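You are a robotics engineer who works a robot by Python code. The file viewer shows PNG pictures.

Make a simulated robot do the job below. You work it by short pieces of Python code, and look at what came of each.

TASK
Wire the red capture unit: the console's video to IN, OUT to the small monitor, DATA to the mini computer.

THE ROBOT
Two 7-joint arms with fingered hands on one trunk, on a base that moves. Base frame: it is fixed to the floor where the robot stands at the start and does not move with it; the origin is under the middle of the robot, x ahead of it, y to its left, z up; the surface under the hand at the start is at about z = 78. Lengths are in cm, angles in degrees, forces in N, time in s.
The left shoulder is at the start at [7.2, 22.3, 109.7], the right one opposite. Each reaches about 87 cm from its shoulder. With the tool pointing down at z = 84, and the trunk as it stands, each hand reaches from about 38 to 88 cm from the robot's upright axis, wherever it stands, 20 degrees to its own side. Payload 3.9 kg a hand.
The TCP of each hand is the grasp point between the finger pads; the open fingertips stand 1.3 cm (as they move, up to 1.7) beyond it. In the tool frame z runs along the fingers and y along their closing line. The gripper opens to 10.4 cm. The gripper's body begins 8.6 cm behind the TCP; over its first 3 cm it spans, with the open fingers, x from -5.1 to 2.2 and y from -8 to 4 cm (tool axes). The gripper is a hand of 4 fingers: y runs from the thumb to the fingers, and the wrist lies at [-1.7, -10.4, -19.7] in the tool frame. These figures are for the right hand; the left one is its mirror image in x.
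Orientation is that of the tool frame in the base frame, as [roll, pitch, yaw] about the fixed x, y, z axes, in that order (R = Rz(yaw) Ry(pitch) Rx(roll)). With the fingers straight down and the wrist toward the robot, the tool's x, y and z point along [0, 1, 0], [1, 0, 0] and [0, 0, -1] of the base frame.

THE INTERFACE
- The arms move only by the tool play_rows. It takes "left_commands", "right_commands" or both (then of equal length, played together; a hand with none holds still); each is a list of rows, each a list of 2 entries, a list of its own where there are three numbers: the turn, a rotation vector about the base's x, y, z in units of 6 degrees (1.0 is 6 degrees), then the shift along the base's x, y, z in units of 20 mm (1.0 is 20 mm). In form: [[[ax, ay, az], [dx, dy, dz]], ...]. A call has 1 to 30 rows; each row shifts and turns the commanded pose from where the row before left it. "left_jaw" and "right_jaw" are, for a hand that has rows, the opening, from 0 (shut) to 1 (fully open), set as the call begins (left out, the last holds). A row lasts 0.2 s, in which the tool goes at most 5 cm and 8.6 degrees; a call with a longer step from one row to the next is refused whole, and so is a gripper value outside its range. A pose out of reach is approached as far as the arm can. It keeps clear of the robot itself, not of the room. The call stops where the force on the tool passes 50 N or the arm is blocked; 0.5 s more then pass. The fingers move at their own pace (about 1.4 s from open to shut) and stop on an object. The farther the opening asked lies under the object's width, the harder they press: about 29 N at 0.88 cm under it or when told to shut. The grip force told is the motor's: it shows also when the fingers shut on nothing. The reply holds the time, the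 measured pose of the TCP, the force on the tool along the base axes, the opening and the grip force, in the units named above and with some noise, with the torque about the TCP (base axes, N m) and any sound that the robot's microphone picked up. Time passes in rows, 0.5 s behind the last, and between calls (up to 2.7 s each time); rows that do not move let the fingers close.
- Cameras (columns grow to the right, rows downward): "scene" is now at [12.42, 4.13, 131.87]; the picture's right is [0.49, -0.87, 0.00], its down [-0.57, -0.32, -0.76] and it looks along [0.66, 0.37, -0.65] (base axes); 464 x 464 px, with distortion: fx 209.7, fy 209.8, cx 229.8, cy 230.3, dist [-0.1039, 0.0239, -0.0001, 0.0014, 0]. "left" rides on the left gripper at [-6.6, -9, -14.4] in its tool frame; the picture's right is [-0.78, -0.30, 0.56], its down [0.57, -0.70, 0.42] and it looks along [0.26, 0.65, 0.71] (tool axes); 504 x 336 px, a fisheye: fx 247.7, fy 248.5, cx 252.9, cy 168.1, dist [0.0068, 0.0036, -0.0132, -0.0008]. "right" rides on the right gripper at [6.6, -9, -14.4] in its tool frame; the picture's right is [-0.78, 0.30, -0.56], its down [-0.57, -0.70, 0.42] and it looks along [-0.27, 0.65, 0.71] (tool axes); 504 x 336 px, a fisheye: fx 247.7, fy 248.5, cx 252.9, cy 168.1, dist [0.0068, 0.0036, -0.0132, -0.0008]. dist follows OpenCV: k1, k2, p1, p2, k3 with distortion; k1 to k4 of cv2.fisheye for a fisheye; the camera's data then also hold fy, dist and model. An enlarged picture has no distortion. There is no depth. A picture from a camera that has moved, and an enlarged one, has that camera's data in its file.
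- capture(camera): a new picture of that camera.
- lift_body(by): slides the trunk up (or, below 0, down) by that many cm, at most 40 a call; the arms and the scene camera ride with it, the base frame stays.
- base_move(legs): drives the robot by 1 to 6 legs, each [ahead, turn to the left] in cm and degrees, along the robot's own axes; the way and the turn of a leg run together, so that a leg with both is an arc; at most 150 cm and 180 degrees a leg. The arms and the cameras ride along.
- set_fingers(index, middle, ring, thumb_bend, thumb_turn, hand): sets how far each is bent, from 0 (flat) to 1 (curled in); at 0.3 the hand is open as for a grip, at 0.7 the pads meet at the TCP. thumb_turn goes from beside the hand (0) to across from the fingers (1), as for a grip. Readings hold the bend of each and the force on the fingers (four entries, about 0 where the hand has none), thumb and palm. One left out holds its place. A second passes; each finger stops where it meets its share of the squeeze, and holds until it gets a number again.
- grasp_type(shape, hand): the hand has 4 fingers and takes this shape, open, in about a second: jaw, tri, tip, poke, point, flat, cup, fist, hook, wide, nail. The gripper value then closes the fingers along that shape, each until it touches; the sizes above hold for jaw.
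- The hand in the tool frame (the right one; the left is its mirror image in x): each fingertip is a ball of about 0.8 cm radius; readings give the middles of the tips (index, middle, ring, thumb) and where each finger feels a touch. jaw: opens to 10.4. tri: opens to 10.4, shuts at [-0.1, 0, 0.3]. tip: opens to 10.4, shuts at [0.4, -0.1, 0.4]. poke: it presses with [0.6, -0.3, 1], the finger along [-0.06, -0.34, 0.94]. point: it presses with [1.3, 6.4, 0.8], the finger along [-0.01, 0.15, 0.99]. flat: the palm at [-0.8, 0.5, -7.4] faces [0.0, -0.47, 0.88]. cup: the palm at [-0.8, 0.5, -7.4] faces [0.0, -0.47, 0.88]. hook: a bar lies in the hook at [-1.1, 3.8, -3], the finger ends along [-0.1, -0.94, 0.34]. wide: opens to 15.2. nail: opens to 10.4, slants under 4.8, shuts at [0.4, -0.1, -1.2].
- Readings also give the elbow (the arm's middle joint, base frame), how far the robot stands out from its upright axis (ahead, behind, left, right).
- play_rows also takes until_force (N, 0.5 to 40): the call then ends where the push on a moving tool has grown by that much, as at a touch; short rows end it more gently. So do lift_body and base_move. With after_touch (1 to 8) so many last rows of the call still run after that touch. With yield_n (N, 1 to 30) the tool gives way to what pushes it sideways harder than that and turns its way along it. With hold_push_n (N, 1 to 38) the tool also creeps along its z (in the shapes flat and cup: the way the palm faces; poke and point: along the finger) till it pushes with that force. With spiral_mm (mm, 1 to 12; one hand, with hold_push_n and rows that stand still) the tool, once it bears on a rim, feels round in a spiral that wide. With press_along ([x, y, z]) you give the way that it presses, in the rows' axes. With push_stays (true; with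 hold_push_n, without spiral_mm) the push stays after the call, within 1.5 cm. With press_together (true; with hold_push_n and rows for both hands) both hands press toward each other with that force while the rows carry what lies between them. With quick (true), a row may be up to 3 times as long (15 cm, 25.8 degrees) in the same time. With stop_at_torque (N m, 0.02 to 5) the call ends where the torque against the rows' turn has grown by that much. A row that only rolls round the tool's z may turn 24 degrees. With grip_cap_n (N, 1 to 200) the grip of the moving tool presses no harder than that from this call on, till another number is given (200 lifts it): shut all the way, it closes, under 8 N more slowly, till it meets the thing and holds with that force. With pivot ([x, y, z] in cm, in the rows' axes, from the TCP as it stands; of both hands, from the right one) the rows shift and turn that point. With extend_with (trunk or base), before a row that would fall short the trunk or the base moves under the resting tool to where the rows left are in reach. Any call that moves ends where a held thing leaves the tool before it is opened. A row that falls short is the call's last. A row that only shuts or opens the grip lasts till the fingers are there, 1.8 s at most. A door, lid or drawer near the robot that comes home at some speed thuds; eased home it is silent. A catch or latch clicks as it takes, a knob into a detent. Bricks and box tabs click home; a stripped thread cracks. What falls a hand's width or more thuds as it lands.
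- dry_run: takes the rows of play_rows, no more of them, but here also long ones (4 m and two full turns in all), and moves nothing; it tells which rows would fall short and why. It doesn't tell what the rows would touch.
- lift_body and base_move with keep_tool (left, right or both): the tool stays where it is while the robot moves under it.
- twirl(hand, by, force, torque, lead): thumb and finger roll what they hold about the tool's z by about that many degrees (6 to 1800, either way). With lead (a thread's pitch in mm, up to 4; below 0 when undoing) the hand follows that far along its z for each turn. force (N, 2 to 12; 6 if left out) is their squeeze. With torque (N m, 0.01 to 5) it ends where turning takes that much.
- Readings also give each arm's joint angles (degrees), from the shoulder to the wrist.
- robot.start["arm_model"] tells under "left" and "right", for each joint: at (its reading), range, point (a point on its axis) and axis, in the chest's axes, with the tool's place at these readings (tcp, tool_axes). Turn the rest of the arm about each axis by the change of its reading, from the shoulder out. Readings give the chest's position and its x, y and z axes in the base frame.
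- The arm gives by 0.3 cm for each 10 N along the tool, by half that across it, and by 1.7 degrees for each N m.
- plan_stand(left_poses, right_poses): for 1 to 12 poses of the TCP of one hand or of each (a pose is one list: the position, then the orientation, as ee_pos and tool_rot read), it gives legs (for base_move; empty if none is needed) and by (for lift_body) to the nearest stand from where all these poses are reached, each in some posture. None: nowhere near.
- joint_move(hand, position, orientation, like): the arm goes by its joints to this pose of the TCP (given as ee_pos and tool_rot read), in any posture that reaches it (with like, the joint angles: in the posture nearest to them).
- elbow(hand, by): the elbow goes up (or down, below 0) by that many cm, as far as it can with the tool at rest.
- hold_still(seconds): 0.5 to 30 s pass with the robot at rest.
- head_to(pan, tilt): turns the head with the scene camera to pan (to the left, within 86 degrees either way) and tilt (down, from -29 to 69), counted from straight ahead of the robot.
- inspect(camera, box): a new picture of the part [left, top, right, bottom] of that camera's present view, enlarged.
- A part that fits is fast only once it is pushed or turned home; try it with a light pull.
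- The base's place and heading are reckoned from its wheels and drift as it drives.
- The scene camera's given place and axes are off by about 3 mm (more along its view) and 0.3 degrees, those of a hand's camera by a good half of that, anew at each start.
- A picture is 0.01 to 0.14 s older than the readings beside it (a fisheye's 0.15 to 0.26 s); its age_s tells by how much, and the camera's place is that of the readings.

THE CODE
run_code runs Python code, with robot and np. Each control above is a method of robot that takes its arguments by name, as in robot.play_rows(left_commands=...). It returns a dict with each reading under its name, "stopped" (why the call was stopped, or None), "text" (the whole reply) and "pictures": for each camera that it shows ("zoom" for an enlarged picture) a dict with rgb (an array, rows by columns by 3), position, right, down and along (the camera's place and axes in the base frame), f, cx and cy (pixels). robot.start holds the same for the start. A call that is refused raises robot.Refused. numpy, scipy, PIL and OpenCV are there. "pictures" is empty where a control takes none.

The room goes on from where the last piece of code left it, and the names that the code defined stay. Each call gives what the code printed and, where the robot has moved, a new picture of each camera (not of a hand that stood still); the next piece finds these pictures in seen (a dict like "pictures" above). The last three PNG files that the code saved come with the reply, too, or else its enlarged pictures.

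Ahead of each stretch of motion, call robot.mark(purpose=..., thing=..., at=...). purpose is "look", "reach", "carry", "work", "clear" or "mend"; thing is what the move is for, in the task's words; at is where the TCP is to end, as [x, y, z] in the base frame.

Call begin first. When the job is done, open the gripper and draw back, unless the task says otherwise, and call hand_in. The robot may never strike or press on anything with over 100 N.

Request:
begin()

```text
The code runs in /workdir/runs/start0.
time: 0.0
left_ee_pos: [47.19, 38.15, 103.42]
left_tool_rot: [-180.0, -0.1, 90.0]
left_force: [0.4, -0.7, -0.1]
left_wrist_torque: [-0.04, -0.02, 0.02]
left_width: 10.36
left_gripper_force: 0.1
left_shape: jaw
left_bend: [0.3, 0.3, 0.3, 0.3, 0.98]
left_finger forces: [0.0, 0.0, 0.0, 0.0, 0.0, 0.0]
left_fingertips: [[-1.22, 5.87, 0.28], [1.11, 5.9, 0.43], [3.48, 6.07, 0.02], [0.07, -6.01, 0.09]]
left_joint angles: [7.0, 65.8, 25.1, 131.4, 68.5, -98.6, 30.1]
left_elbow: [12.19, 49.29, 99.66]
right_ee_pos: [58.75, 1.37, 102.63]
right_tool_rot: [-180.0, 0.0, 90.0]
right_force: [-0.2, 0.3, -0.5]
right_wrist_torque: [0.01, -0.01, 0.0]
right_width: 10.37
right_gripper_force: 0.0
right_shape: jaw
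right_bend: [0.3, 0.3, 0.3, 0.3, 0.98]
right_finger forces: [0.0, 0.1, 0.1, 0.1, 0.0, 0.0]
right_fingertips: [[1.18, 5.91, 0.28], [-1.14, 6.02, 0.38], [-3.53, 5.84, 0.1], [0.0, -5.99, 0.13]]
right_joint angles: [91.1, 45.1, -61.2, 88.9, -114.1, 86.6, -118.6]
right_elbow: [35.95, -31.6, 116.84]
trunk travel left (down, up): [-55.0, 39.0]
robot x, y, heading: [-0.1, -0.1, 0.0]
stands out: [66.5, 23.5, 56.9, 38.8]
chest position: [-0.04, 0.01, 109.69]
chest axes: [[1.0, 0.0, -0.0002], [0.0, 1.0, -0.0001], [0.0002, 0.0001, 1.0]]
head pan, tilt: [29.1, 40.6]
at 0 s; pictures: scene, right, left
```

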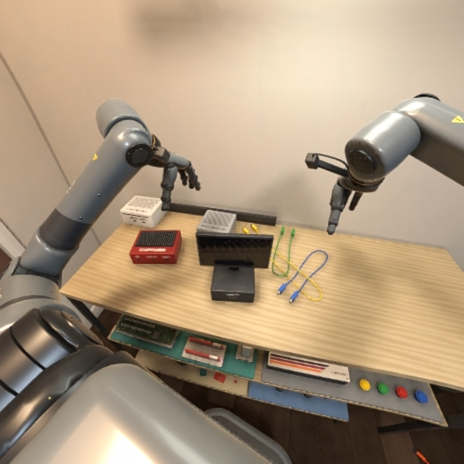

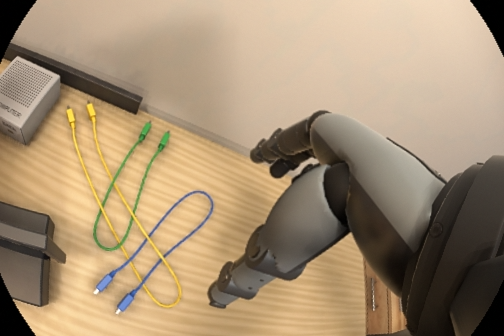

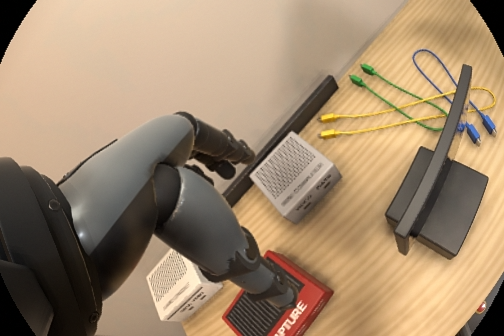

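```python
from PIL import Image
import cv2
print(robot.start.keys())
for k,v in robot.start['pictures'].items():
    print(k,{a:b for a,b in v.items() if a!='rgb'})
def save(p,name,scale=1):
    im=Image.fromarray(np.array(p['rgb']).astype(np.uint8))
    if scale!=1: im=im.resize((int(im.width*scale),int(im.height*scale)),Image.LANCZOS)
    im.save(name)
Z={}
def zoom(cam,box,name):
    r=robot.inspect(camera=cam,box=box)
    p=r['pictures']['zoom']; Z[name]=p
    save(p,name+'.png')
    print(name,p['rgb'].shape,{a:b for a,b in p.items() if a!='rgb'})
    return p
zoom('scene',[110,185,200,275],'z1')
zoom('scene',[185,200,285,310],'z2')
zoom('scene',[240,210,340,310],'z3')
```

```text
dict_keys(['stopped', 'text', 'time', 'left_ee_pos', 'left_tool_rot', 'left_force', 'left_wrist_torque', 'left_width', 'left_gripper_force', 'left_shape', 'left_bend', 'left_finger forces', 'left_fingertips', 'left_joint angles', 'left_elbow', 'right_ee_pos', 'right_tool_rot', 'right_force', 'right_wrist_torque', 'right_width', 'right_gripper_force', 'right_shape', 'right_bend', 'right_finger forces', 'right_fingertips', 'right_joint angles', 'right_elbow', 'trunk travel left (down, up)', 'robot x, y, heading', 'stands out', 'chest position', 'chest axes', 'head pan, tilt', 'pictures', 'arm_model'])
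scene {'position': array([ 12.42,   4.13, 131.87]), 'right': array([ 0.4861, -0.8739,  0.    ]), 'down': array([-0.569 , -0.3165, -0.759 ]), 'along': array([ 0.6633,  0.3689, -0.6511]), 'f': 209.7, 'cx': 229.8, 'cy': 230.3, 'fy': 209.8, 'dist': array([-1.039e-01,  2.390e-02, -1.000e-04,  1.400e-03,  0.000e+00]), 'model': 'radial', 'age_s': 0.034}
right {'position': array([ 49.76,   8.07, 117.07]), 'right': array([ 0.296 , -0.7762,  0.5567]), 'down': array([-0.7017, -0.572 , -0.4246]), 'along': array([ 0.6481, -0.2649, -0.714 ]), 'f': 247.7, 'cx': 252.9, 'cy': 168.1, 'fy': 248.5, 'dist': array([ 0.0068,  0.0036, -0.0132, -0.0008]), 'model': 'fisheye', 'age_s': 0.19}
left {'position': array([ 38.17,  31.57, 117.7 ]), 'right': array([-0.2963, -0.7759, -0.5569]), 'down': array([-0.7001,  0.573 , -0.4258]), 'along': array([ 0.6495,  0.2638, -0.7131]), 'f': 247.7, 'cx': 252.9, 'cy': 168.1, 'fy': 248.5, 'dist': array([ 0.0068,  0.0036, -0.0132, -0.0008]), 'model': 'fisheye', 'age_s': 0.245}
z1 (464, 464, 3) {'position': array([ 12.42,   4.13, 131.87]), 'right': array([ 0.4861, -0.8739,  0.    ]), 'down': array([-0.569 , -0.3165, -0.759 ]), 'along': array([ 0.6633,  0.3689, -0.6511]), 'f': 1023.6, 'cx': 609.6, 'cy': 233.3, 'age_s': 0.034}
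z2 (464, 464, 3) {'position': array([ 12.42,   4.13, 131.87]), 'right': array([ 0.4861, -0.8739,  0.    ]), 'down': array([-0.569 , -0.3165, -0.759 ]), 'along': array([ 0.6633,  0.3689, -0.6511]), 'f': 869.3, 'cx': 210.2, 'cy': 126.4, 'age_s': 0.034}
z3 (464, 464, 3) {'position': array([ 12.42,   4.13, 131.87]), 'right': array([ 0.4861, -0.8739,  0.    ]), 'down': array([-0.569 , -0.3165, -0.759 ]), 'along': array([ 0.6633,  0.3689, -0.6511]), 'f': 931.0, 'cx': -45.4, 'cy': 93.8, 'age_s': 0.034}
at 0 s; pictures: z1.png, z2.png, z3.png
```

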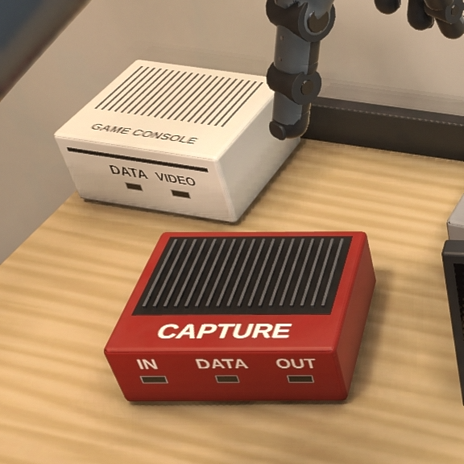

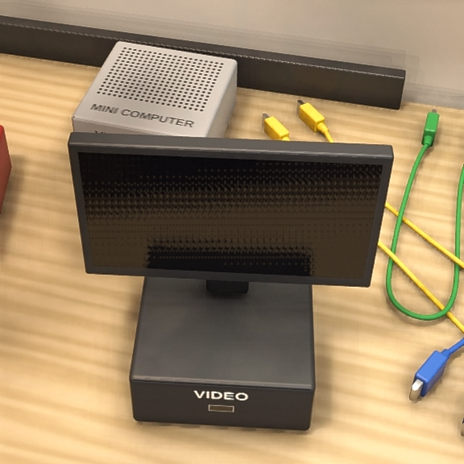

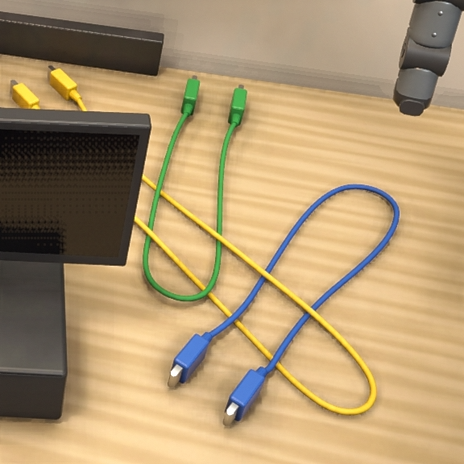

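```python
zoom('right',[50,85,190,175],'z4')
zoom('right',[80,260,160,325],'z5')
zoom('left',[245,125,355,230],'z6')
```

```text
z4 (504, 504, 3) {'position': array([ 49.76,   8.07, 117.07]), 'right': array([ 0.296 , -0.7762,  0.5567]), 'down': array([-0.7017, -0.572 , -0.4246]), 'along': array([ 0.6481, -0.2649, -0.714 ]), 'f': 579.7, 'cx': 654.3, 'cy': 374.9, 'age_s': 0.19}
z5 (504, 504, 3) {'position': array([ 49.76,   8.07, 117.07]), 'right': array([ 0.296 , -0.7762,  0.5567]), 'down': array([-0.7017, -0.572 , -0.4246]), 'along': array([ 0.6481, -0.2649, -0.714 ]), 'f': 830.2, 'cx': 846.8, 'cy': -300.2, 'age_s': 0.19}
z6 (504, 504, 3) {'position': array([ 38.17,  31.57, 117.7 ]), 'right': array([-0.2963, -0.7759, -0.5569]), 'down': array([-0.7001,  0.573 , -0.4258]), 'along': array([ 0.6495,  0.2638, -0.7131]), 'f': 1051.4, 'cx': 34.1, 'cy': 207.6, 'age_s': 0.245}
at 0 s; pictures: z4.png, z5.png, z6.png
```

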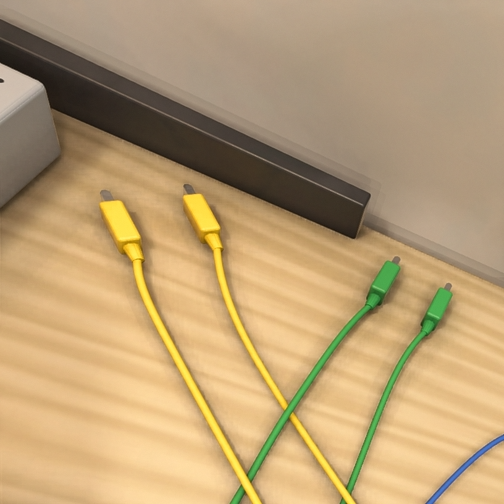

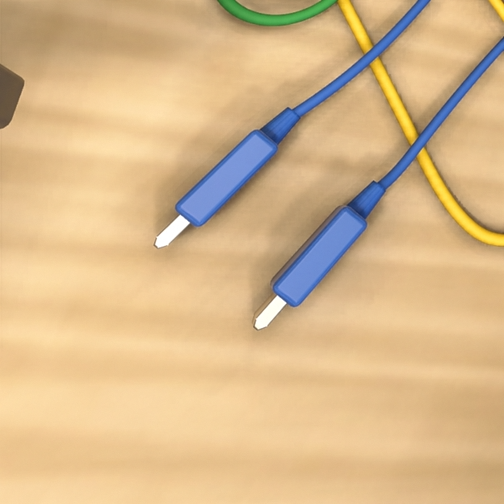

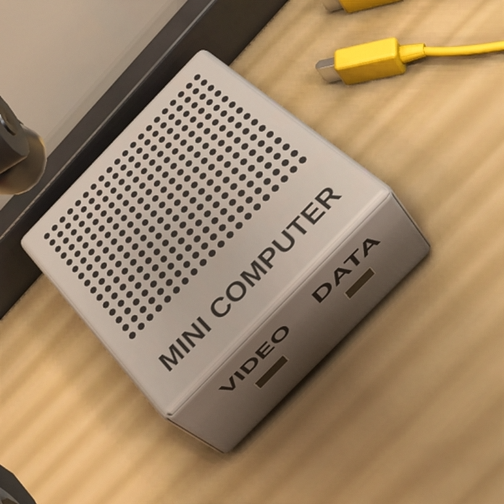

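```python
zoom('scene',[272,277,308,313],'z7')
zoom('left',[312,100,352,150],'z8')
zoom('left',[340,55,385,95],'z9')
```

```text
z7 (464, 464, 3) {'position': array([ 12.42,   4.13, 131.87]), 'right': array([ 0.4861, -0.8739,  0.    ]), 'down': array([-0.569 , -0.3165, -0.759 ]), 'along': array([ 0.6633,  0.3689, -0.6511]), 'f': 2559.1, 'cx': -518.4, 'cy': -575.0, 'age_s': 0.034}
z8 (504, 504, 3) {'position': array([ 38.17,  31.57, 117.7 ]), 'right': array([-0.2963, -0.7759, -0.5569]), 'down': array([-0.7001,  0.573 , -0.4258]), 'along': array([ 0.6495,  0.2638, -0.7131]), 'f': 1880.2, 'cx': -385.1, 'cy': 601.2, 'age_s': 0.245}
z9 (504, 504, 3) {'position': array([ 38.17,  31.57, 117.7 ]), 'right': array([-0.2963, -0.7759, -0.5569]), 'down': array([-0.7001,  0.573 , -0.4258]), 'along': array([ 0.6495,  0.2638, -0.7131]), 'f': 1880.2, 'cx': -704.8, 'cy': 1062.7, 'age_s': 0.245}
at 0 s; pictures: z7.png, z8.png, z9.png
```

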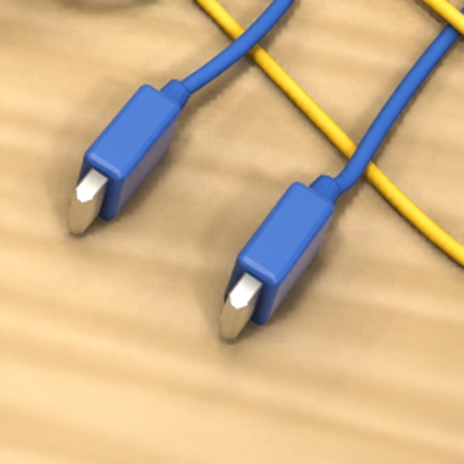

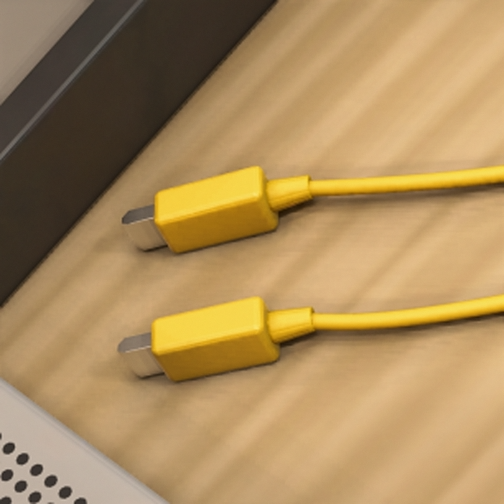

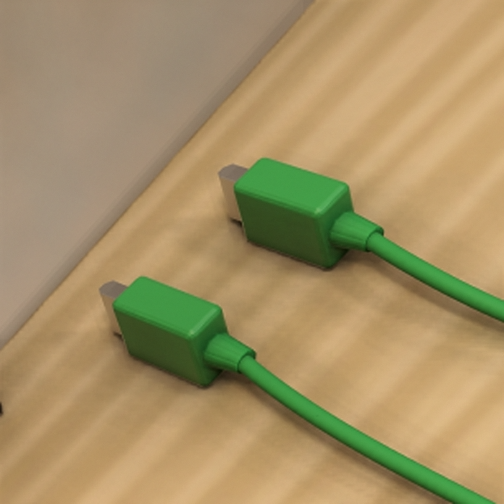

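```python
zoom('right',[132,112,177,157],'z10')
zoom('right',[58,92,103,137],'z11')
zoom('left',[456,108,504,156],'z12')
```

```text
z10 (504, 504, 3) {'position': array([ 49.76,   8.07, 117.07]), 'right': array([ 0.296 , -0.7762,  0.5567]), 'down': array([-0.7017, -0.572 , -0.4246]), 'along': array([ 0.6481, -0.2649, -0.714 ]), 'f': 1880.2, 'cx': 1057.2, 'cy': 530.0, 'age_s': 0.19}
z11 (504, 504, 3) {'position': array([ 49.76,   8.07, 117.07]), 'right': array([ 0.296 , -0.7762,  0.5567]), 'down': array([-0.7017, -0.572 , -0.4246]), 'along': array([ 0.6481, -0.2649, -0.714 ]), 'f': 1433.3, 'cx': 1499.0, 'cy': 646.5, 'age_s': 0.19}
z12 (504, 504, 3) {'position': array([ 38.17,  31.57, 117.7 ]), 'right': array([-0.2963, -0.7759, -0.5569]), 'down': array([-0.7001,  0.573 , -0.4258]), 'along': array([ 0.6495,  0.2638, -0.7131]), 'f': 807.1, 'cx': -863.5, 'cy': 440.6, 'age_s': 0.245}
at 0 s; pictures: z10.png, z11.png, z12.png
```

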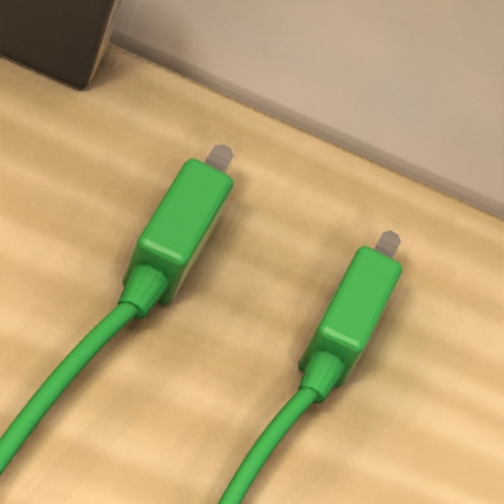

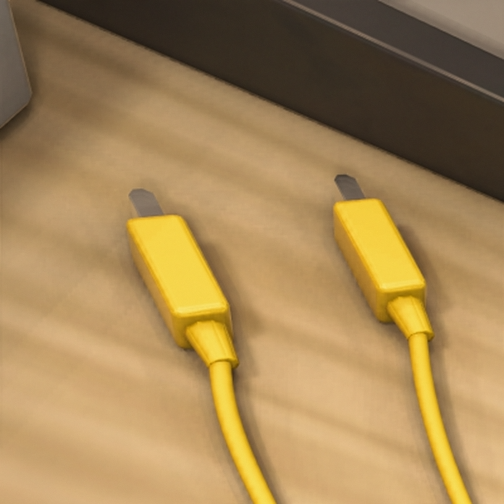

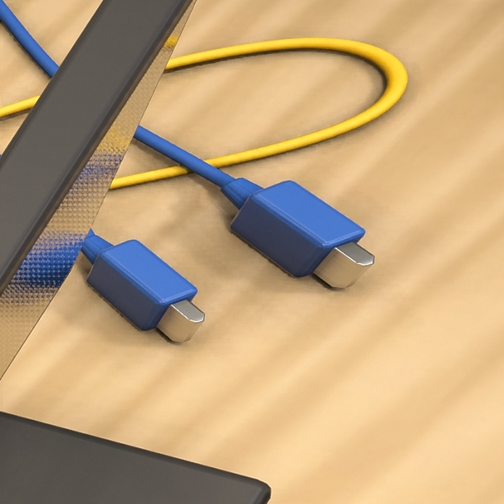

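```python
from scipy.spatial.transform import Rotation as Rot
def camR(p): return np.array([p['right'],p['down'],p['along']],float).T
def ray(p,uv):
    u,v=uv
    fx=p['f']; fy=p.get('fy',fx)
    m=p.get('model')
    K=np.array([[fx,0,p['cx']],[0,fy,p['cy']],[0,0,1]],float)
    pt=np.array([[[u,v]]],float)
    if m=='fisheye': n=cv2.fisheye.undistortPoints(pt,K,np.array(p['dist'],float))[0,0]
    elif m=='radial': n=cv2.undistortPointsIter(pt,K,np.array(p['dist'],float),None,None,(3,100,1e-9))[0,0]
    else: n=np.array([(u-p['cx'])/fx,(v-p['cy'])/fy])
    d=camR(p)@np.array([n[0],n[1],1.0]); return np.array(p['position'],float),d/np.linalg.norm(d)
def proj(p,X):
    X=np.atleast_2d(np.array(X,float))
    c=(X-np.array(p['position']))@camR(p)
    fx=p['f']; fy=p.get('fy',fx); m=p.get('model')
    K=np.array([[fx,0,p['cx']],[0,fy,p['cy']],[0,0,1]],float)
    if m=='fisheye': o=cv2.fisheye.projectPoints(c[None],np.zeros(3),np.zeros(3),K,np.array(p['dist'],float))[0][0]
    elif m=='radial': o=cv2.projectPoints(c,np.zeros(3),np.zeros(3),K,np.array(p['dist'],float))[0][:,0]
    else: o=np.stack([c[:,0]/c[:,2]*fx+p['cx'],c[:,1]/c[:,2]*fy+p['cy']],1)
    return o if len(o)>1 else o[0]
def onz(p,uv,z):
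    o,d=ray(p,uv); return o+d*(z-o[2])/d[2]
def onplane(p,uv,P0,n):
    o,d=ray(p,uv); return o+d*np.dot(np.array(P0)-o,n)/np.dot(d,n)
def tri(*obs):
    A=np.zeros((3,3)); b=np.zeros(3); R=[]
    for p,uv in obs:
        o,d=ray(p,uv); M=np.eye(3)-np.outer(d,d); A+=M; b+=M@o; R.append((o,M))
    X=np.linalg.solve(A,b)
    return X,[round(float(np.linalg.norm(M@(X-o))),2) for o,M in R]
np.set_printoptions(precision=2,suppress=True,linewidth=160)
# blue: top face corners
print('blue1 boot end',tri((Z['z7'],(186,88)),(Z['z5'],(296,114))))
print('blue2 boot end',tri((Z['z7'],(338,184)),(Z['z5'],(381,187)),(Z['z12'],(226,184))))
print('blue1 tip top',tri((Z['z7'],(84,201)),(Z['z5'],(158,245)),(Z['z12'],(202,319))))
print('blue2 tip top',tri((Z['z7'],(237,307)),(Z['z5'],(258,326)),(Z['z12'],(372,261))))
print('y1 boot',tri((Z['z8'],(313,319)),(Z['z11'],(222,363))))
print('y2 boot',tri((Z['z8'],(310,188)),(Z['z11'],(420,335))))
print('y1 tip',tri((Z['z8'],(120,346)),(Z['z11'],(140,190))))
print('y2 tip',tri((Z['z8'],(124,217)),(Z['z11'],(344,176))))
print('g1 boot',tri((Z['z9'],(247,361)),(Z['z10'],(135,304))))
print('g2 boot',tri((Z['z9'],(376,239)),(Z['z10'],(315,392))))
print('g1 tip',tri((Z['z9'],(104,284)),(Z['z10'],(224,146))))
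print('g2 tip',tri((Z['z9'],(225,167)),(Z['z10'],(391,232))))
zoom('scene',[128,243,178,273],'z13')
zoom('scene',[120,200,160,228],'z14')
zoom('left',[160,270,225,330],'z15')
```

```text
blue1 boot end (array([52.73,  7.02, 79.27]), [0.02, 0.02])
blue2 boot end (array([51.99,  3.16, 78.86]), [0.18, 0.13, 0.16])
blue1 tip top (array([48.26,  8.16, 79.54]), [0.08, 0.01, 0.08])
blue2 tip top (array([47.36,  4.25, 79.55]), [0.06, 0.01, 0.07])
y1 boot (array([67.65, 26.53, 78.56]), [0.0, 0.0])
y2 boot (array([71.15, 24.5 , 78.5 ]), [0.02, 0.02])
y1 tip (array([70.05, 30.49, 79.1 ]), [0.01, 0.01])
y2 tip (array([73.51, 28.42, 79.13]), [0.02, 0.02])
g1 boot (array([73.74, 15.6 , 78.72]), [0.08, 0.08])
g2 boot (array([74.49, 11.6 , 78.66]), [0.06, 0.06])
g1 tip (array([78.09, 16.47, 79.55]), [0.01, 0.01])
g2 tip (array([78.76, 12.53, 79.62]), [0.03, 0.03])
z13 (464, 464, 3) {'position': array([ 12.42,   4.13, 131.87]), 'right': array([ 0.49, -0.87,  0.  ]), 'down': array([-0.57, -0.32, -0.76]), 'along': array([ 0.66,  0.37, -0.65]), 'f': 1840.8, 'cx': 922.2, 'cy': -17.2, 'age_s': 0.034}
z14 (464, 464, 3) {'position': array([ 12.42,   4.13, 131.87]), 'right': array([ 0.49, -0.87,  0.  ]), 'down': array([-0.57, -0.32, -0.76]), 'along': array([ 0.66,  0.37, -0.65]), 'f': 2271.1, 'cx': 1229.2, 'cy': 413.7, 'age_s': 0.034}
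z15 (504, 504, 3) {'position': array([ 38.17,  31.57, 117.7 ]), 'right': array([-0.3 , -0.78, -0.56]), 'down': array([-0.7 ,  0.57, -0.43]), 'along': array([ 0.65,  0.26, -0.71]), 'f': 1358.2, 'cx': 648.7, 'cy': -592.7, 'age_s': 0.245}
at 0 s; pictures: z13.png, z14.png, z15.png
```

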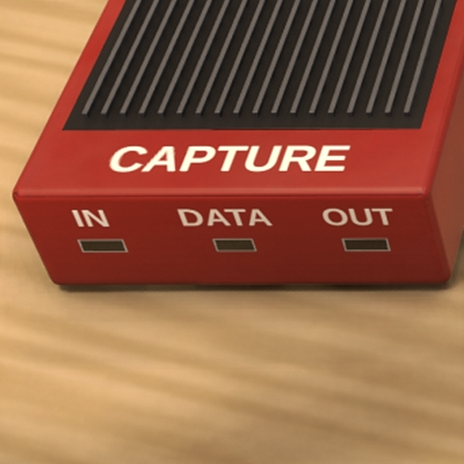

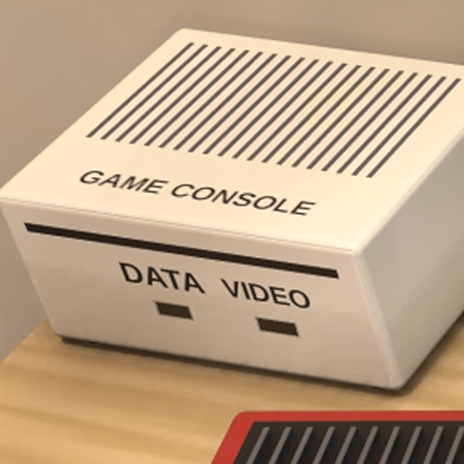

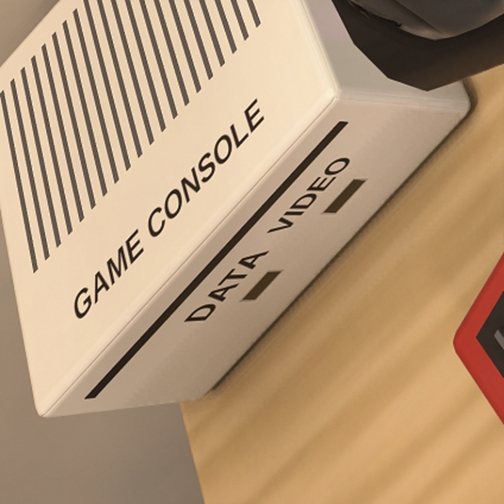

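```python
print('console VIDEO',tri((Z['z14'],(278,327)),(Z['z15'],(345,196))))
print('console DATA',tri((Z['z14'],(174,311)),(Z['z15'],(261,286))))
print('console top FR',tri((Z['z14'],(357,254)),(Z['z15'],(339,94))))
print('console bot FR',tri((Z['z14'],(400,388)),(Z['z15'],(470,104))))
for nm,uv in [('FLb',(56,284)),('FRb',(449,284))]: print('cap',nm,onz(Z['z13'],uv,78.0))
for nm,uv in [('FLb',(127,402)),('FRb',(345,402)),('BRb',(375,279))]: print('cap',nm,onz(Z['z1'],uv,78.0))
for nm,uv in [('FLb',(137,421)),('FRb',(310,429))]: print('mon',nm,onz(Z['z2'],uv,78.0))
for nm,uv in [('FLb',(225,454)),('FRb',(430,250))]: print('pc',nm,onz(Z['z6'],uv,78.0))
print('pc top FL',tri((Z['z6'],(171,415)),(Z['z2'],(73,119))))
print('pc top BR',tri((Z['z6'],(205,51)),(Z['z2'],(236,61))))
print('pc top BL',tri((Z['z6'],(22,243)),(Z['z2'],(119,42))))
S=robot.start['pictures']
for nm,uv in [('FL',(60,291)),('FR',(463,389)),('BR',(445,249)),('BL',(130,215))]: print('table',nm,onz(S['scene'],uv,77.8))
save(S['left'],'l.png',2.5);save(S['right'],'r.png',2.5);save(S['scene'],'s.png',2.5)
```

```text
console VIDEO (array([51.76, 65.28, 81.02]), [0.07, 0.07])
console DATA (array([50.63, 69.34, 81.  ]), [0.08, 0.08])
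console top FR (array([53.12, 61.5 , 84.77]), [0.08, 0.08])
console bot FR (array([53.21, 61.56, 78.59]), [0.08, 0.08])
cap FLb [36.15 54.74 78.  ]
cap FRb [43.36 41.77 78.  ]
cap FLb [36.04 54.71 78.  ]
cap FRb [43.23 41.79 78.  ]
cap BRb [53.82 47.78 78.  ]
mon FLb [37.89 24.01 78.  ]
mon FRb [43.09 13.45 78.  ]
pc FLb [56.92 42.74 78.  ]
pc FRb [59.7  31.35 78.  ]
pc top FL (array([56.82, 42.42, 83.44]), [0.03, 0.03])
pc top BR (array([70.86, 33.95, 83.56]), [0.11, 0.11])
pc top BL (array([68.35, 45.45, 83.33]), [0.15, 0.15])
table FL [16.04 67.16 77.8 ]
table FR [ 45.18 -37.09  77.8 ]
table BR [ 98.49 -44.06  77.8 ]
table BL [55.03 78.69 77.8 ]
at 0 s; pictures: l.png, r.png, s.png
```

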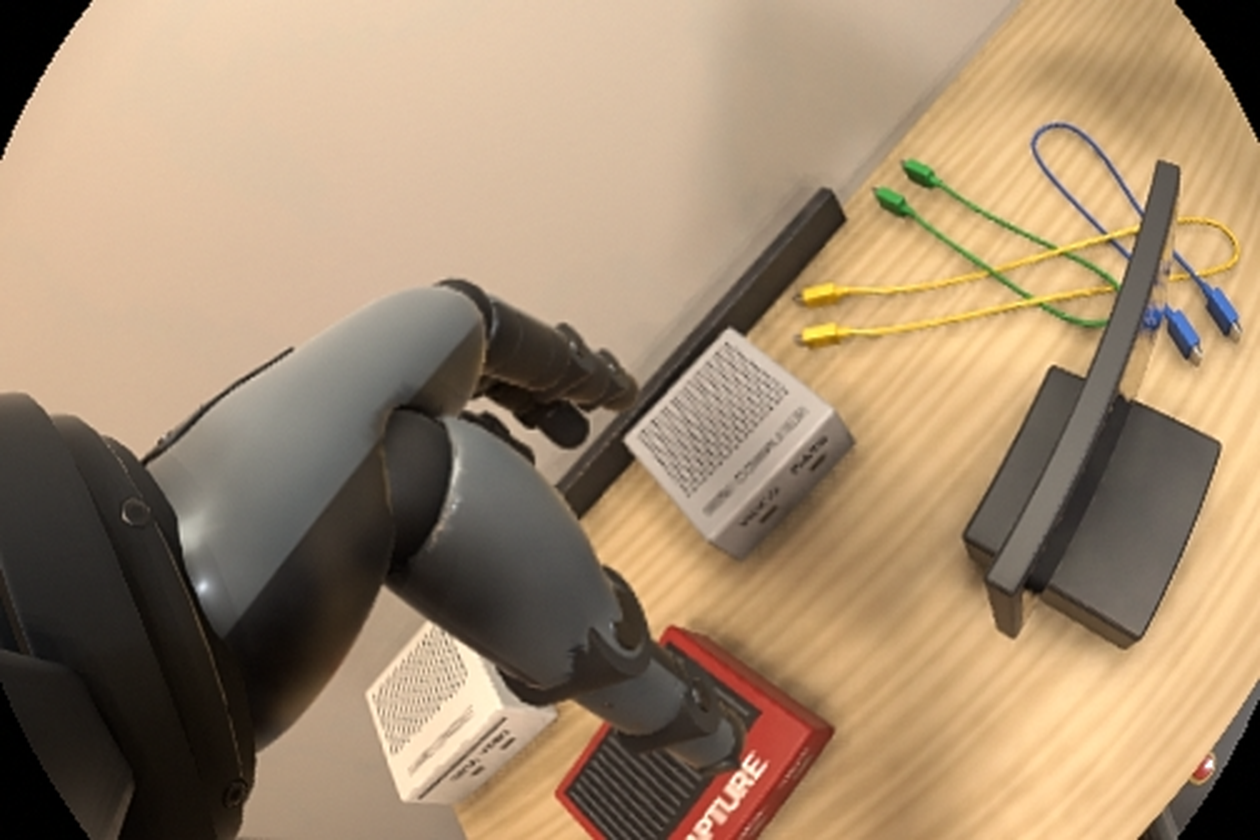

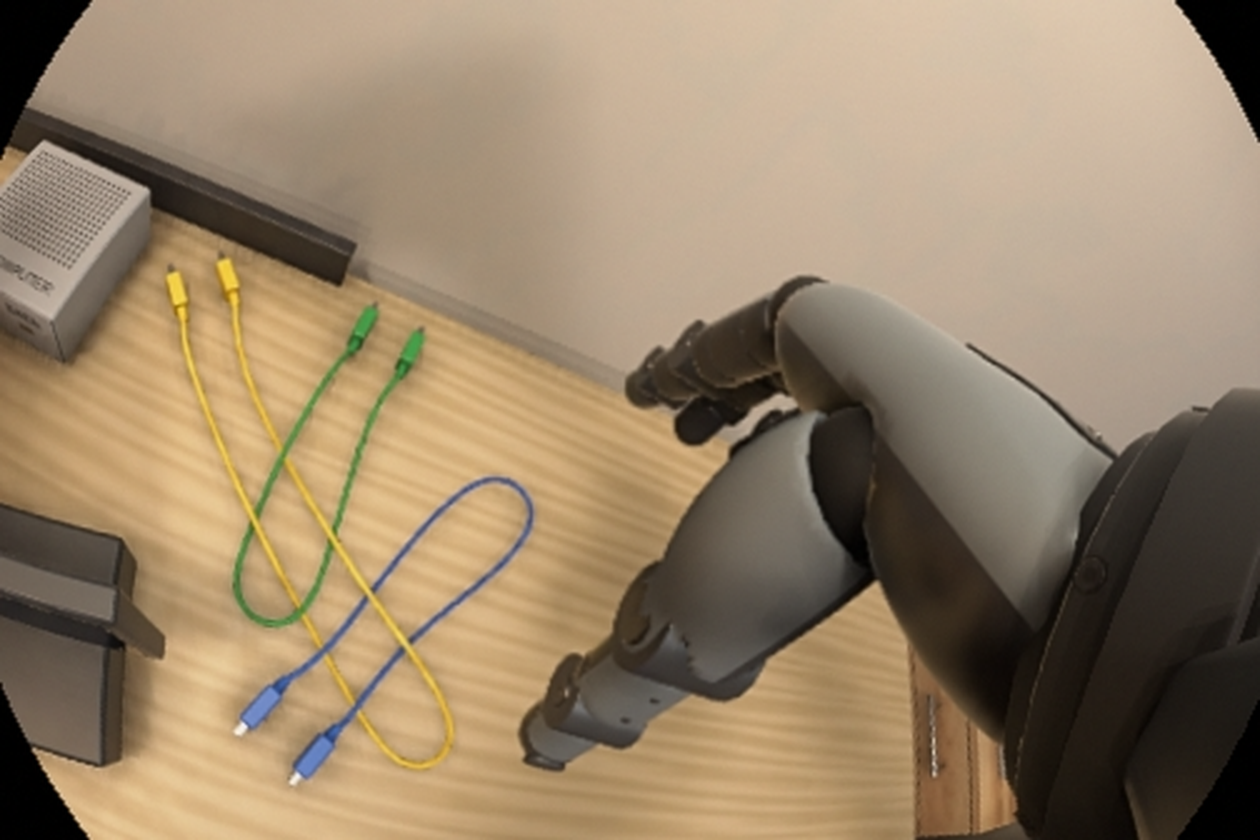

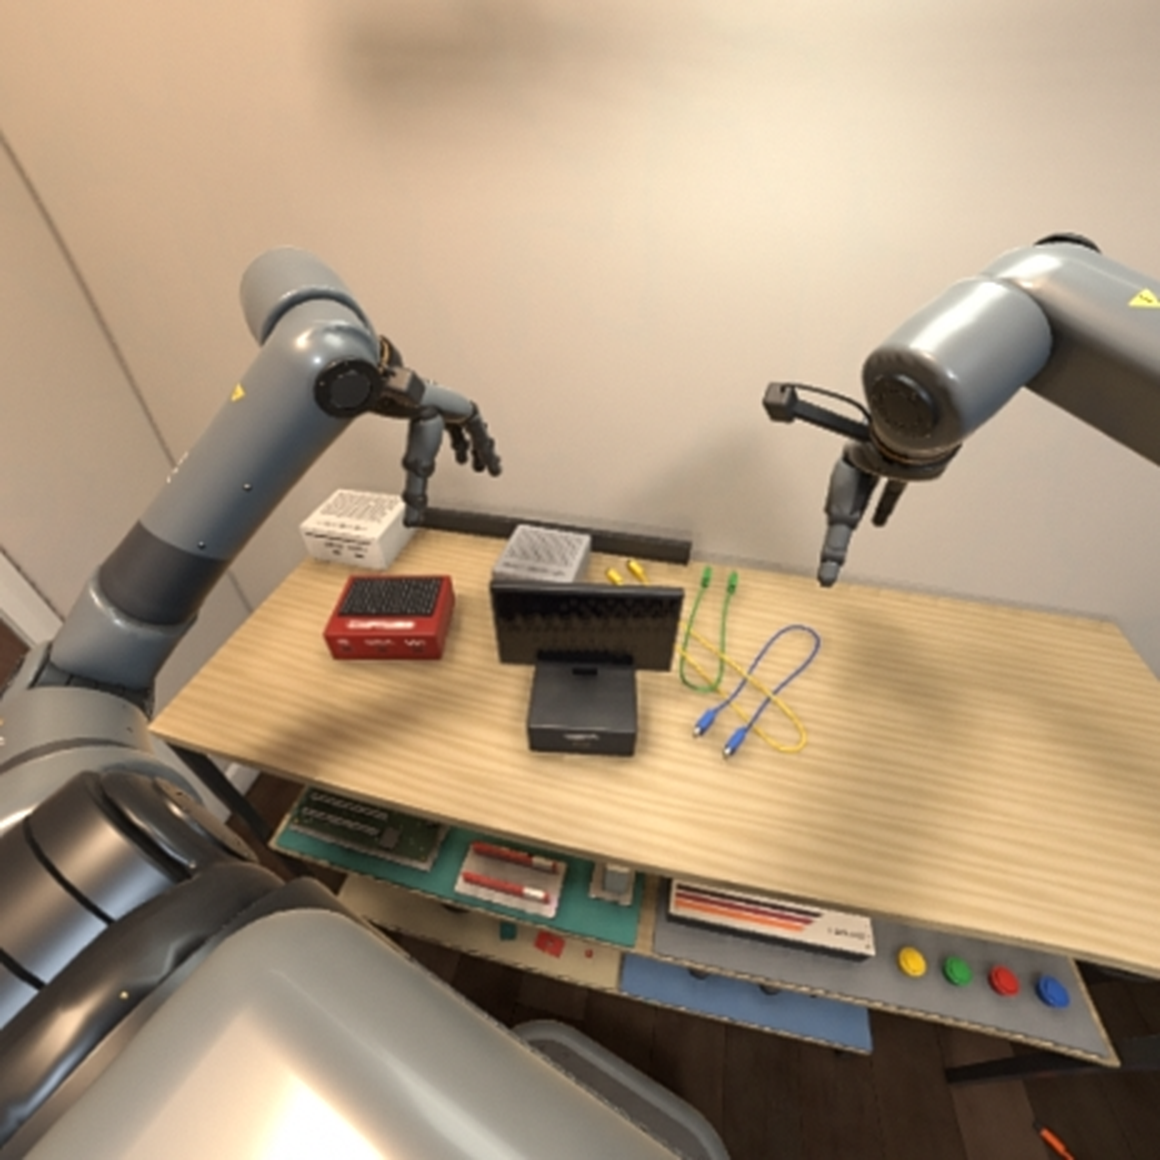

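```python
import pprint
pprint.pprint(robot.start['arm_model'],width=200)
def topdown(p,x0,x1,y0,y1,z,s=12):
    xs=np.arange(x1,x0,-1/s); ys=np.arange(y1,y0,-1/s)
    X,Y=np.meshgrid(xs,ys,indexing='ij')
    P=np.stack([X.ravel(),Y.ravel(),np.full(X.size,z)],1)
    uv=proj(p,P).reshape(X.shape+(2,)).astype(np.float32)
    im=cv2.remap(np.array(p['rgb']).astype(np.uint8),uv[...,0],uv[...,1],cv2.INTER_CUBIC)
    for x in range(int(np.ceil(x0/10))*10,int(x1)+1,10):
        r=int((x1-x)*s); cv2.line(im,(0,r),(im.shape[1],r),(255,255,255),1); cv2.putText(im,'x%d'%x,(2,r-2),0,0.45,(0,0,255),1)
    for y in range(int(np.ceil(y0/10))*10,int(y1)+1,10):
        c=int((y1-y)*s); cv2.line(im,(c,0),(c,im.shape[0]),(255,255,255),1); cv2.putText(im,'y%d'%y,(c+2,12),0,0.45,(0,0,255),1)
    return im
p=zoom('right',[55,90,225,320],'zc')
Image.fromarray(topdown(p,42,85,-12,35,78.0,20)).save('td.png')
zoom('scene',[215,280,250,305],'zm')
```

```text
{'left': {'at': [6.95, 65.84, 25.06, 131.36, 68.46, -98.6, 30.08],
          'axis': [[0.0001, -0.9553, -0.2956],
                   [0.9926, -0.0358, 0.1158],
                   [-0.08, -0.911, 0.4045],
                   [0.5028, -0.3873, -0.7728],
                   [-0.5931, 0.4957, -0.6344],
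                   [-0.4002, -0.8652, -0.3019],
                   [-0.602, -0.0002, 0.7985]],
          'point': [[6.98, 15.34, 0.01], [7.23, 22.29, 0.03], [7.92, 30.19, -3.48], [12.11, 49.05, -10.21], [20.45, 45.96, -3.24], [36.66, 39.8, 13.32], [39.97, 39.8, 8.93]],
          'range': [[-66.0, 170.0], [-23.0, 147.0], [-147.0, 147.0], [2.0, 144.0], [-164.0, 164.0], [-115.0, 115.0], [-172.0, 172.0]],
          'slides': [False, False, False, False, False, False, False],
          'tcp': [47.11, 38.12, -6.33],
          'tool_axes': [[0.0, 1.0, 0.0002], [1.0, 0.0, 0.0003], [0.0003, 0.0002, -1.0]]},
 'right': {'at': [91.09, 45.05, -61.21, 88.9, -114.11, 86.65, -118.63],
           'axis': [[-0.0001, -0.9554, 0.2954],
                    [0.0191, -0.2953, -0.9552],
                    [0.8839, -0.4416, 0.1542],
                    [-0.2418, -0.1491, 0.9588],
                    [0.4173, 0.8761, 0.2415],
                    [-0.7009, 0.4794, -0.5282],
                    [0.6019, 0.0002, -0.7986]],
           'point': [[6.98, -15.37, 0.01], [9.03, -21.7, 2.01], [16.7, -25.53, 3.34], [35.79, -31.83, 7.18], [42.95, -23.64, 10.25], [48.3, -0.39, 12.6], [51.61, -0.39, 8.21]],
           'range': [[-66.0, 170.0], [-23.0, 147.0], [-147.0, 147.0], [2.0, 144.0], [-164.0, 164.0], [-115.0, 115.0], [-172.0, 172.0]],
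           'slides': [False, False, False, False, False, False, False],
           'tcp': [58.75, 1.3, -7.05],
           'tool_axes': [[0.0001, 1.0, 0.0002], [1.0, -0.0001, 0.0001], [0.0001, 0.0002, -1.0]]}}
zc (504, 504, 3) {'position': array([ 49.76,   8.07, 117.07]), 'right': array([ 0.3 , -0.78,  0.56]), 'down': array([-0.7 , -0.57, -0.42]), 'along': array([ 0.65, -0.26, -0.71]), 'f': 362.2, 'cx': 501.7, 'cy': 153.1, 'age_s': 0.19}
zm (464, 464, 3) {'position': array([ 12.42,   4.13, 131.87]), 'right': array([ 0.49, -0.87,  0.  ]), 'down': array([-0.57, -0.32, -0.76]), 'along': array([ 0.66,  0.37, -0.65]), 'f': 2746.7, 'cx': 196.7, 'cy': -591.1, 'age_s': 0.034}
at 0 s; pictures: zc.png, td.png, zm.png
```

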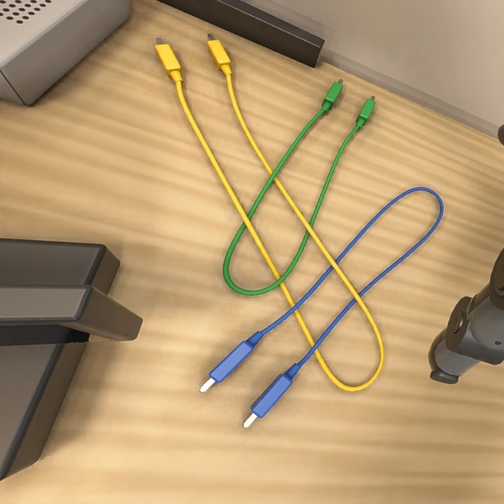

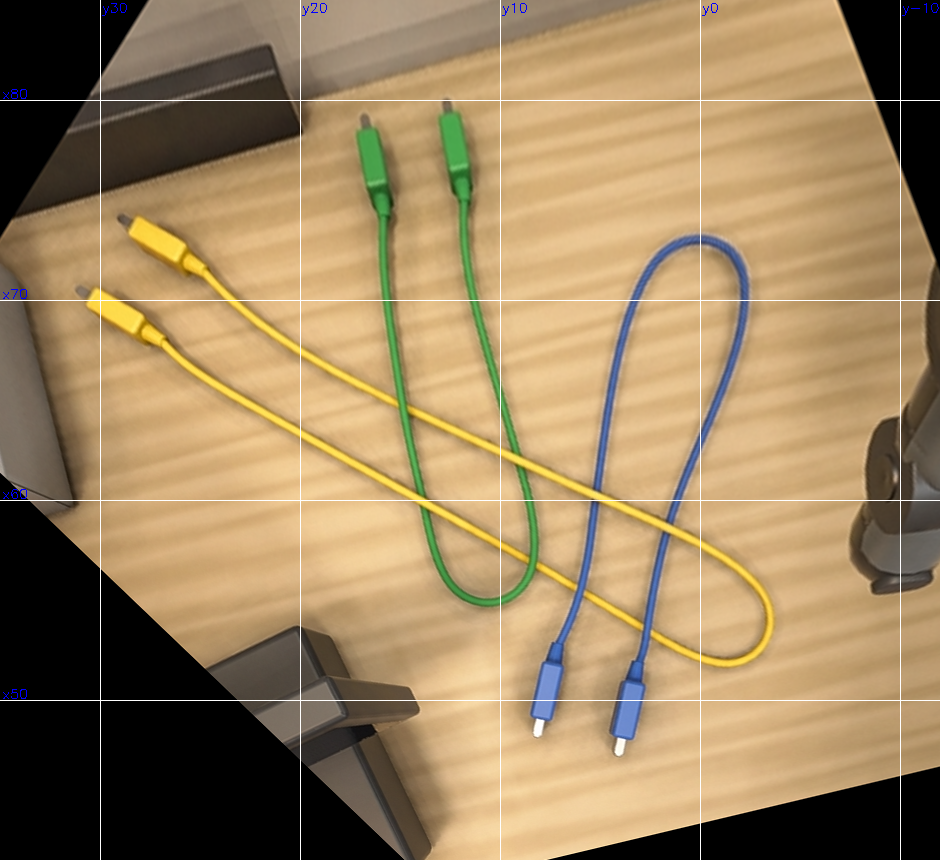

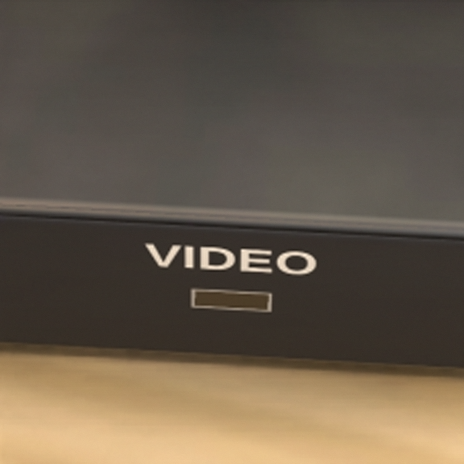

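```python
zoom('scene',[140,140,215,215],'h1')
zoom('right',[195,250,265,320],'h2')
zoom('right',[240,115,320,195],'h3')
```

```text
h1 (464, 464, 3) {'position': array([ 12.42,   4.13, 131.87]), 'right': array([ 0.49, -0.87,  0.  ]), 'down': array([-0.57, -0.32, -0.76]), 'along': array([ 0.66,  0.37, -0.65]), 'f': 1235.9, 'cx': 551.4, 'cy': 553.6, 'age_s': 0.034}
h2 (504, 504, 3) {'position': array([ 49.76,   8.07, 117.07]), 'right': array([ 0.3 , -0.78,  0.56]), 'down': array([-0.7 , -0.57, -0.42]), 'along': array([ 0.65, -0.26, -0.71]), 'f': 1354.4, 'cx': 399.2, 'cy': -463.6, 'age_s': 0.19}
h3 (504, 504, 3) {'position': array([ 49.76,   8.07, 117.07]), 'right': array([ 0.3 , -0.78,  0.56]), 'down': array([-0.7 , -0.57, -0.42]), 'along': array([ 0.65, -0.26, -0.71]), 'f': 1502.9, 'cx': 79.6, 'cy': 335.1, 'age_s': 0.19}
at 0 s; pictures: h1.png, h2.png, h3.png
```

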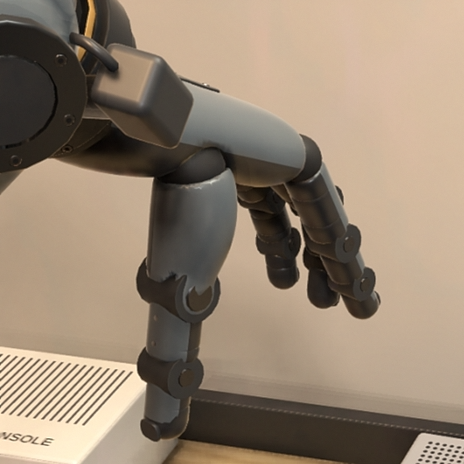

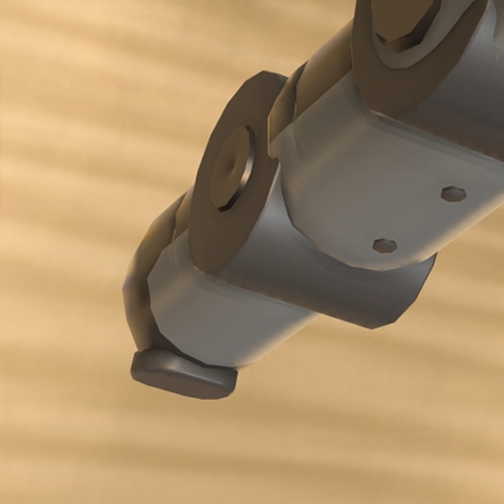

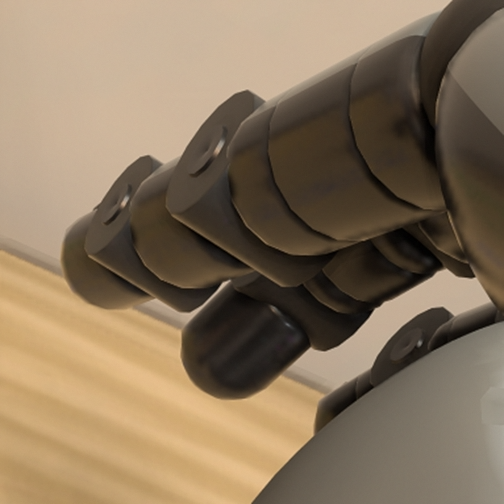

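```python
# plug body dims
c=[onz(Z['z5'],uv,79.85) for uv in [(349,205),(369,221),(296,308),(273,290)]]
print('blue2 top',np.array(c),[round(np.linalg.norm(c[i]-c[(i+1)%4]),2) for i in range(4)])
print('b2 corner',tri((Z['z5'],(296,305)),(Z['z7'],(275,283)),(Z['z12'],(364,232))))
print('b2 corner',tri((Z['z5'],(275,290)),(Z['z7'],(240,260)),(Z['z12'],(327,248))))
c=[onz(Z['z11'],uv,79.35) for uv in [(127,219),(184,214),(231,307),(173,316)]]
print('y1 top',np.array(c),[round(np.linalg.norm(c[i]-c[(i+1)%4]),2) for i in range(4)])
print('y1 corner',tri((Z['z11'],(130,220)),(Z['z8'],(156,346))))
print('y1 corner',tri((Z['z11'],(177,314)),(Z['z8'],(264,328))))
print('g1 corner',tri((Z['z10'],(140,245)),(Z['z9'],(198,341))))
print('g1 corner',tri((Z['z10'],(190,162)),(Z['z9'],(114,305))))
# faces
def face(p,uvL,uvR,z=78.0):
    a=onz(p,uvL,z); b=onz(p,uvR,z); t=(a-b)/np.linalg.norm(a-b); n=np.cross(t,[0,0,1]); return a,b,n
a,b,n=face(Z['z13'],(56,284),(449,284),78.2); print(a,b,np.degrees(np.arctan2(n[1],n[0])))
for nm,uv in [('IN l',(78,240)),('IN r',(128,252)),('D l',(213,239)),('D r',(256,251)),('O l',(343,239)),('O r',(389,251)),('topL',(14,194)),('topR',(430,191))]: print(nm,onplane(Z['z13'],uv,a,n))
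a,b,n=face(Z['z2'],(137,421),(310,429),78.2); print(a,b,np.degrees(np.arctan2(n[1],n[0])))
for nm,uv in [('l',(191,289)),('r',(271,312)),('top',(231,215))]: print(nm,onplane(Z['zm'],uv,a,n))
a,b,n=face(Z['z6'],(225,454),(430,250),78.2); print(a,b,np.degrees(np.arctan2(n[1],n[0])))
for nm,uv in [('V',(271,372)),('D',(360,282))]: print(nm,onplane(Z['z6'],uv,a,n))
print('screen TL',tri((S['scene'],(197,232)),(S['left'],(398,232))))
print('screen TR',tri((S['scene'],(273,235.5)),(S['left'],(467,65))))
print('screen BL',tri((S['scene'],(200,265)),(S['left'],(406,254))))
```

```text
blue2 top [[51.    3.87 79.85]
 [50.82  3.   79.85]
 [48.1   3.56 79.85]
 [48.29  4.48 79.85]] [np.float64(0.89), np.float64(2.79), np.float64(0.94), np.float64(2.78)]
b2 corner (array([48.17,  3.66, 79.79]), [0.05, 0.08, 0.09])
b2 corner (array([48.32,  4.51, 79.77]), [0.09, 0.12, 0.14])
y1 top [[69.09 29.91 79.35]
 [69.99 29.39 79.35]
 [68.6  27.08 79.35]
 [67.64 27.58 79.35]] [np.float64(1.05), np.float64(2.7), np.float64(1.09), np.float64(2.75)]
y1 corner (array([69.08, 29.82, 79.44]), [0.01, 0.01])
y1 corner (array([67.75, 27.6 , 79.28]), [0.02, 0.02])
g1 corner (array([74.56, 16.21, 79.49]), [0.08, 0.08])
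g1 corner (array([77.18, 16.74, 79.57]), [0.01, 0.01])
[36.06 54.55 78.2 ] [43.24 41.63 78.2 ] 29.08465549782999
IN l [36.82 53.18 80.68]
IN r [37.62 51.74 80.01]
D l [39.24 48.83 80.73]
D r [39.93 47.59 80.07]
O l [41.56 44.66 80.73]
O r [42.32 43.3  80.07]
topL [36.06 54.54 83.15]
topR [43.33 41.48 83.3 ]
[37.8  23.94 78.2 ] [42.97 13.42 78.2 ] 26.179653831667615
l [39.95 19.57 80.58]
r [40.69 18.06 79.84]
top [40.3  18.84 83.37]
[56.82 42.69 78.2 ] [59.59 31.35 78.2 ] 13.708295423055045
V [57.73 38.95 80.28]
D [58.9  34.17 80.34]
screen TL (array([42.12, 30.  , 98.19]), [0.15, 0.15])
screen TR (array([50.01, 13.22, 98.15]), [0.1, 0.1])
screen BL (array([41.44, 29.78, 86.69]), [0.0, 0.0])
at 0 s; pictures: none, as the robot has not moved
```

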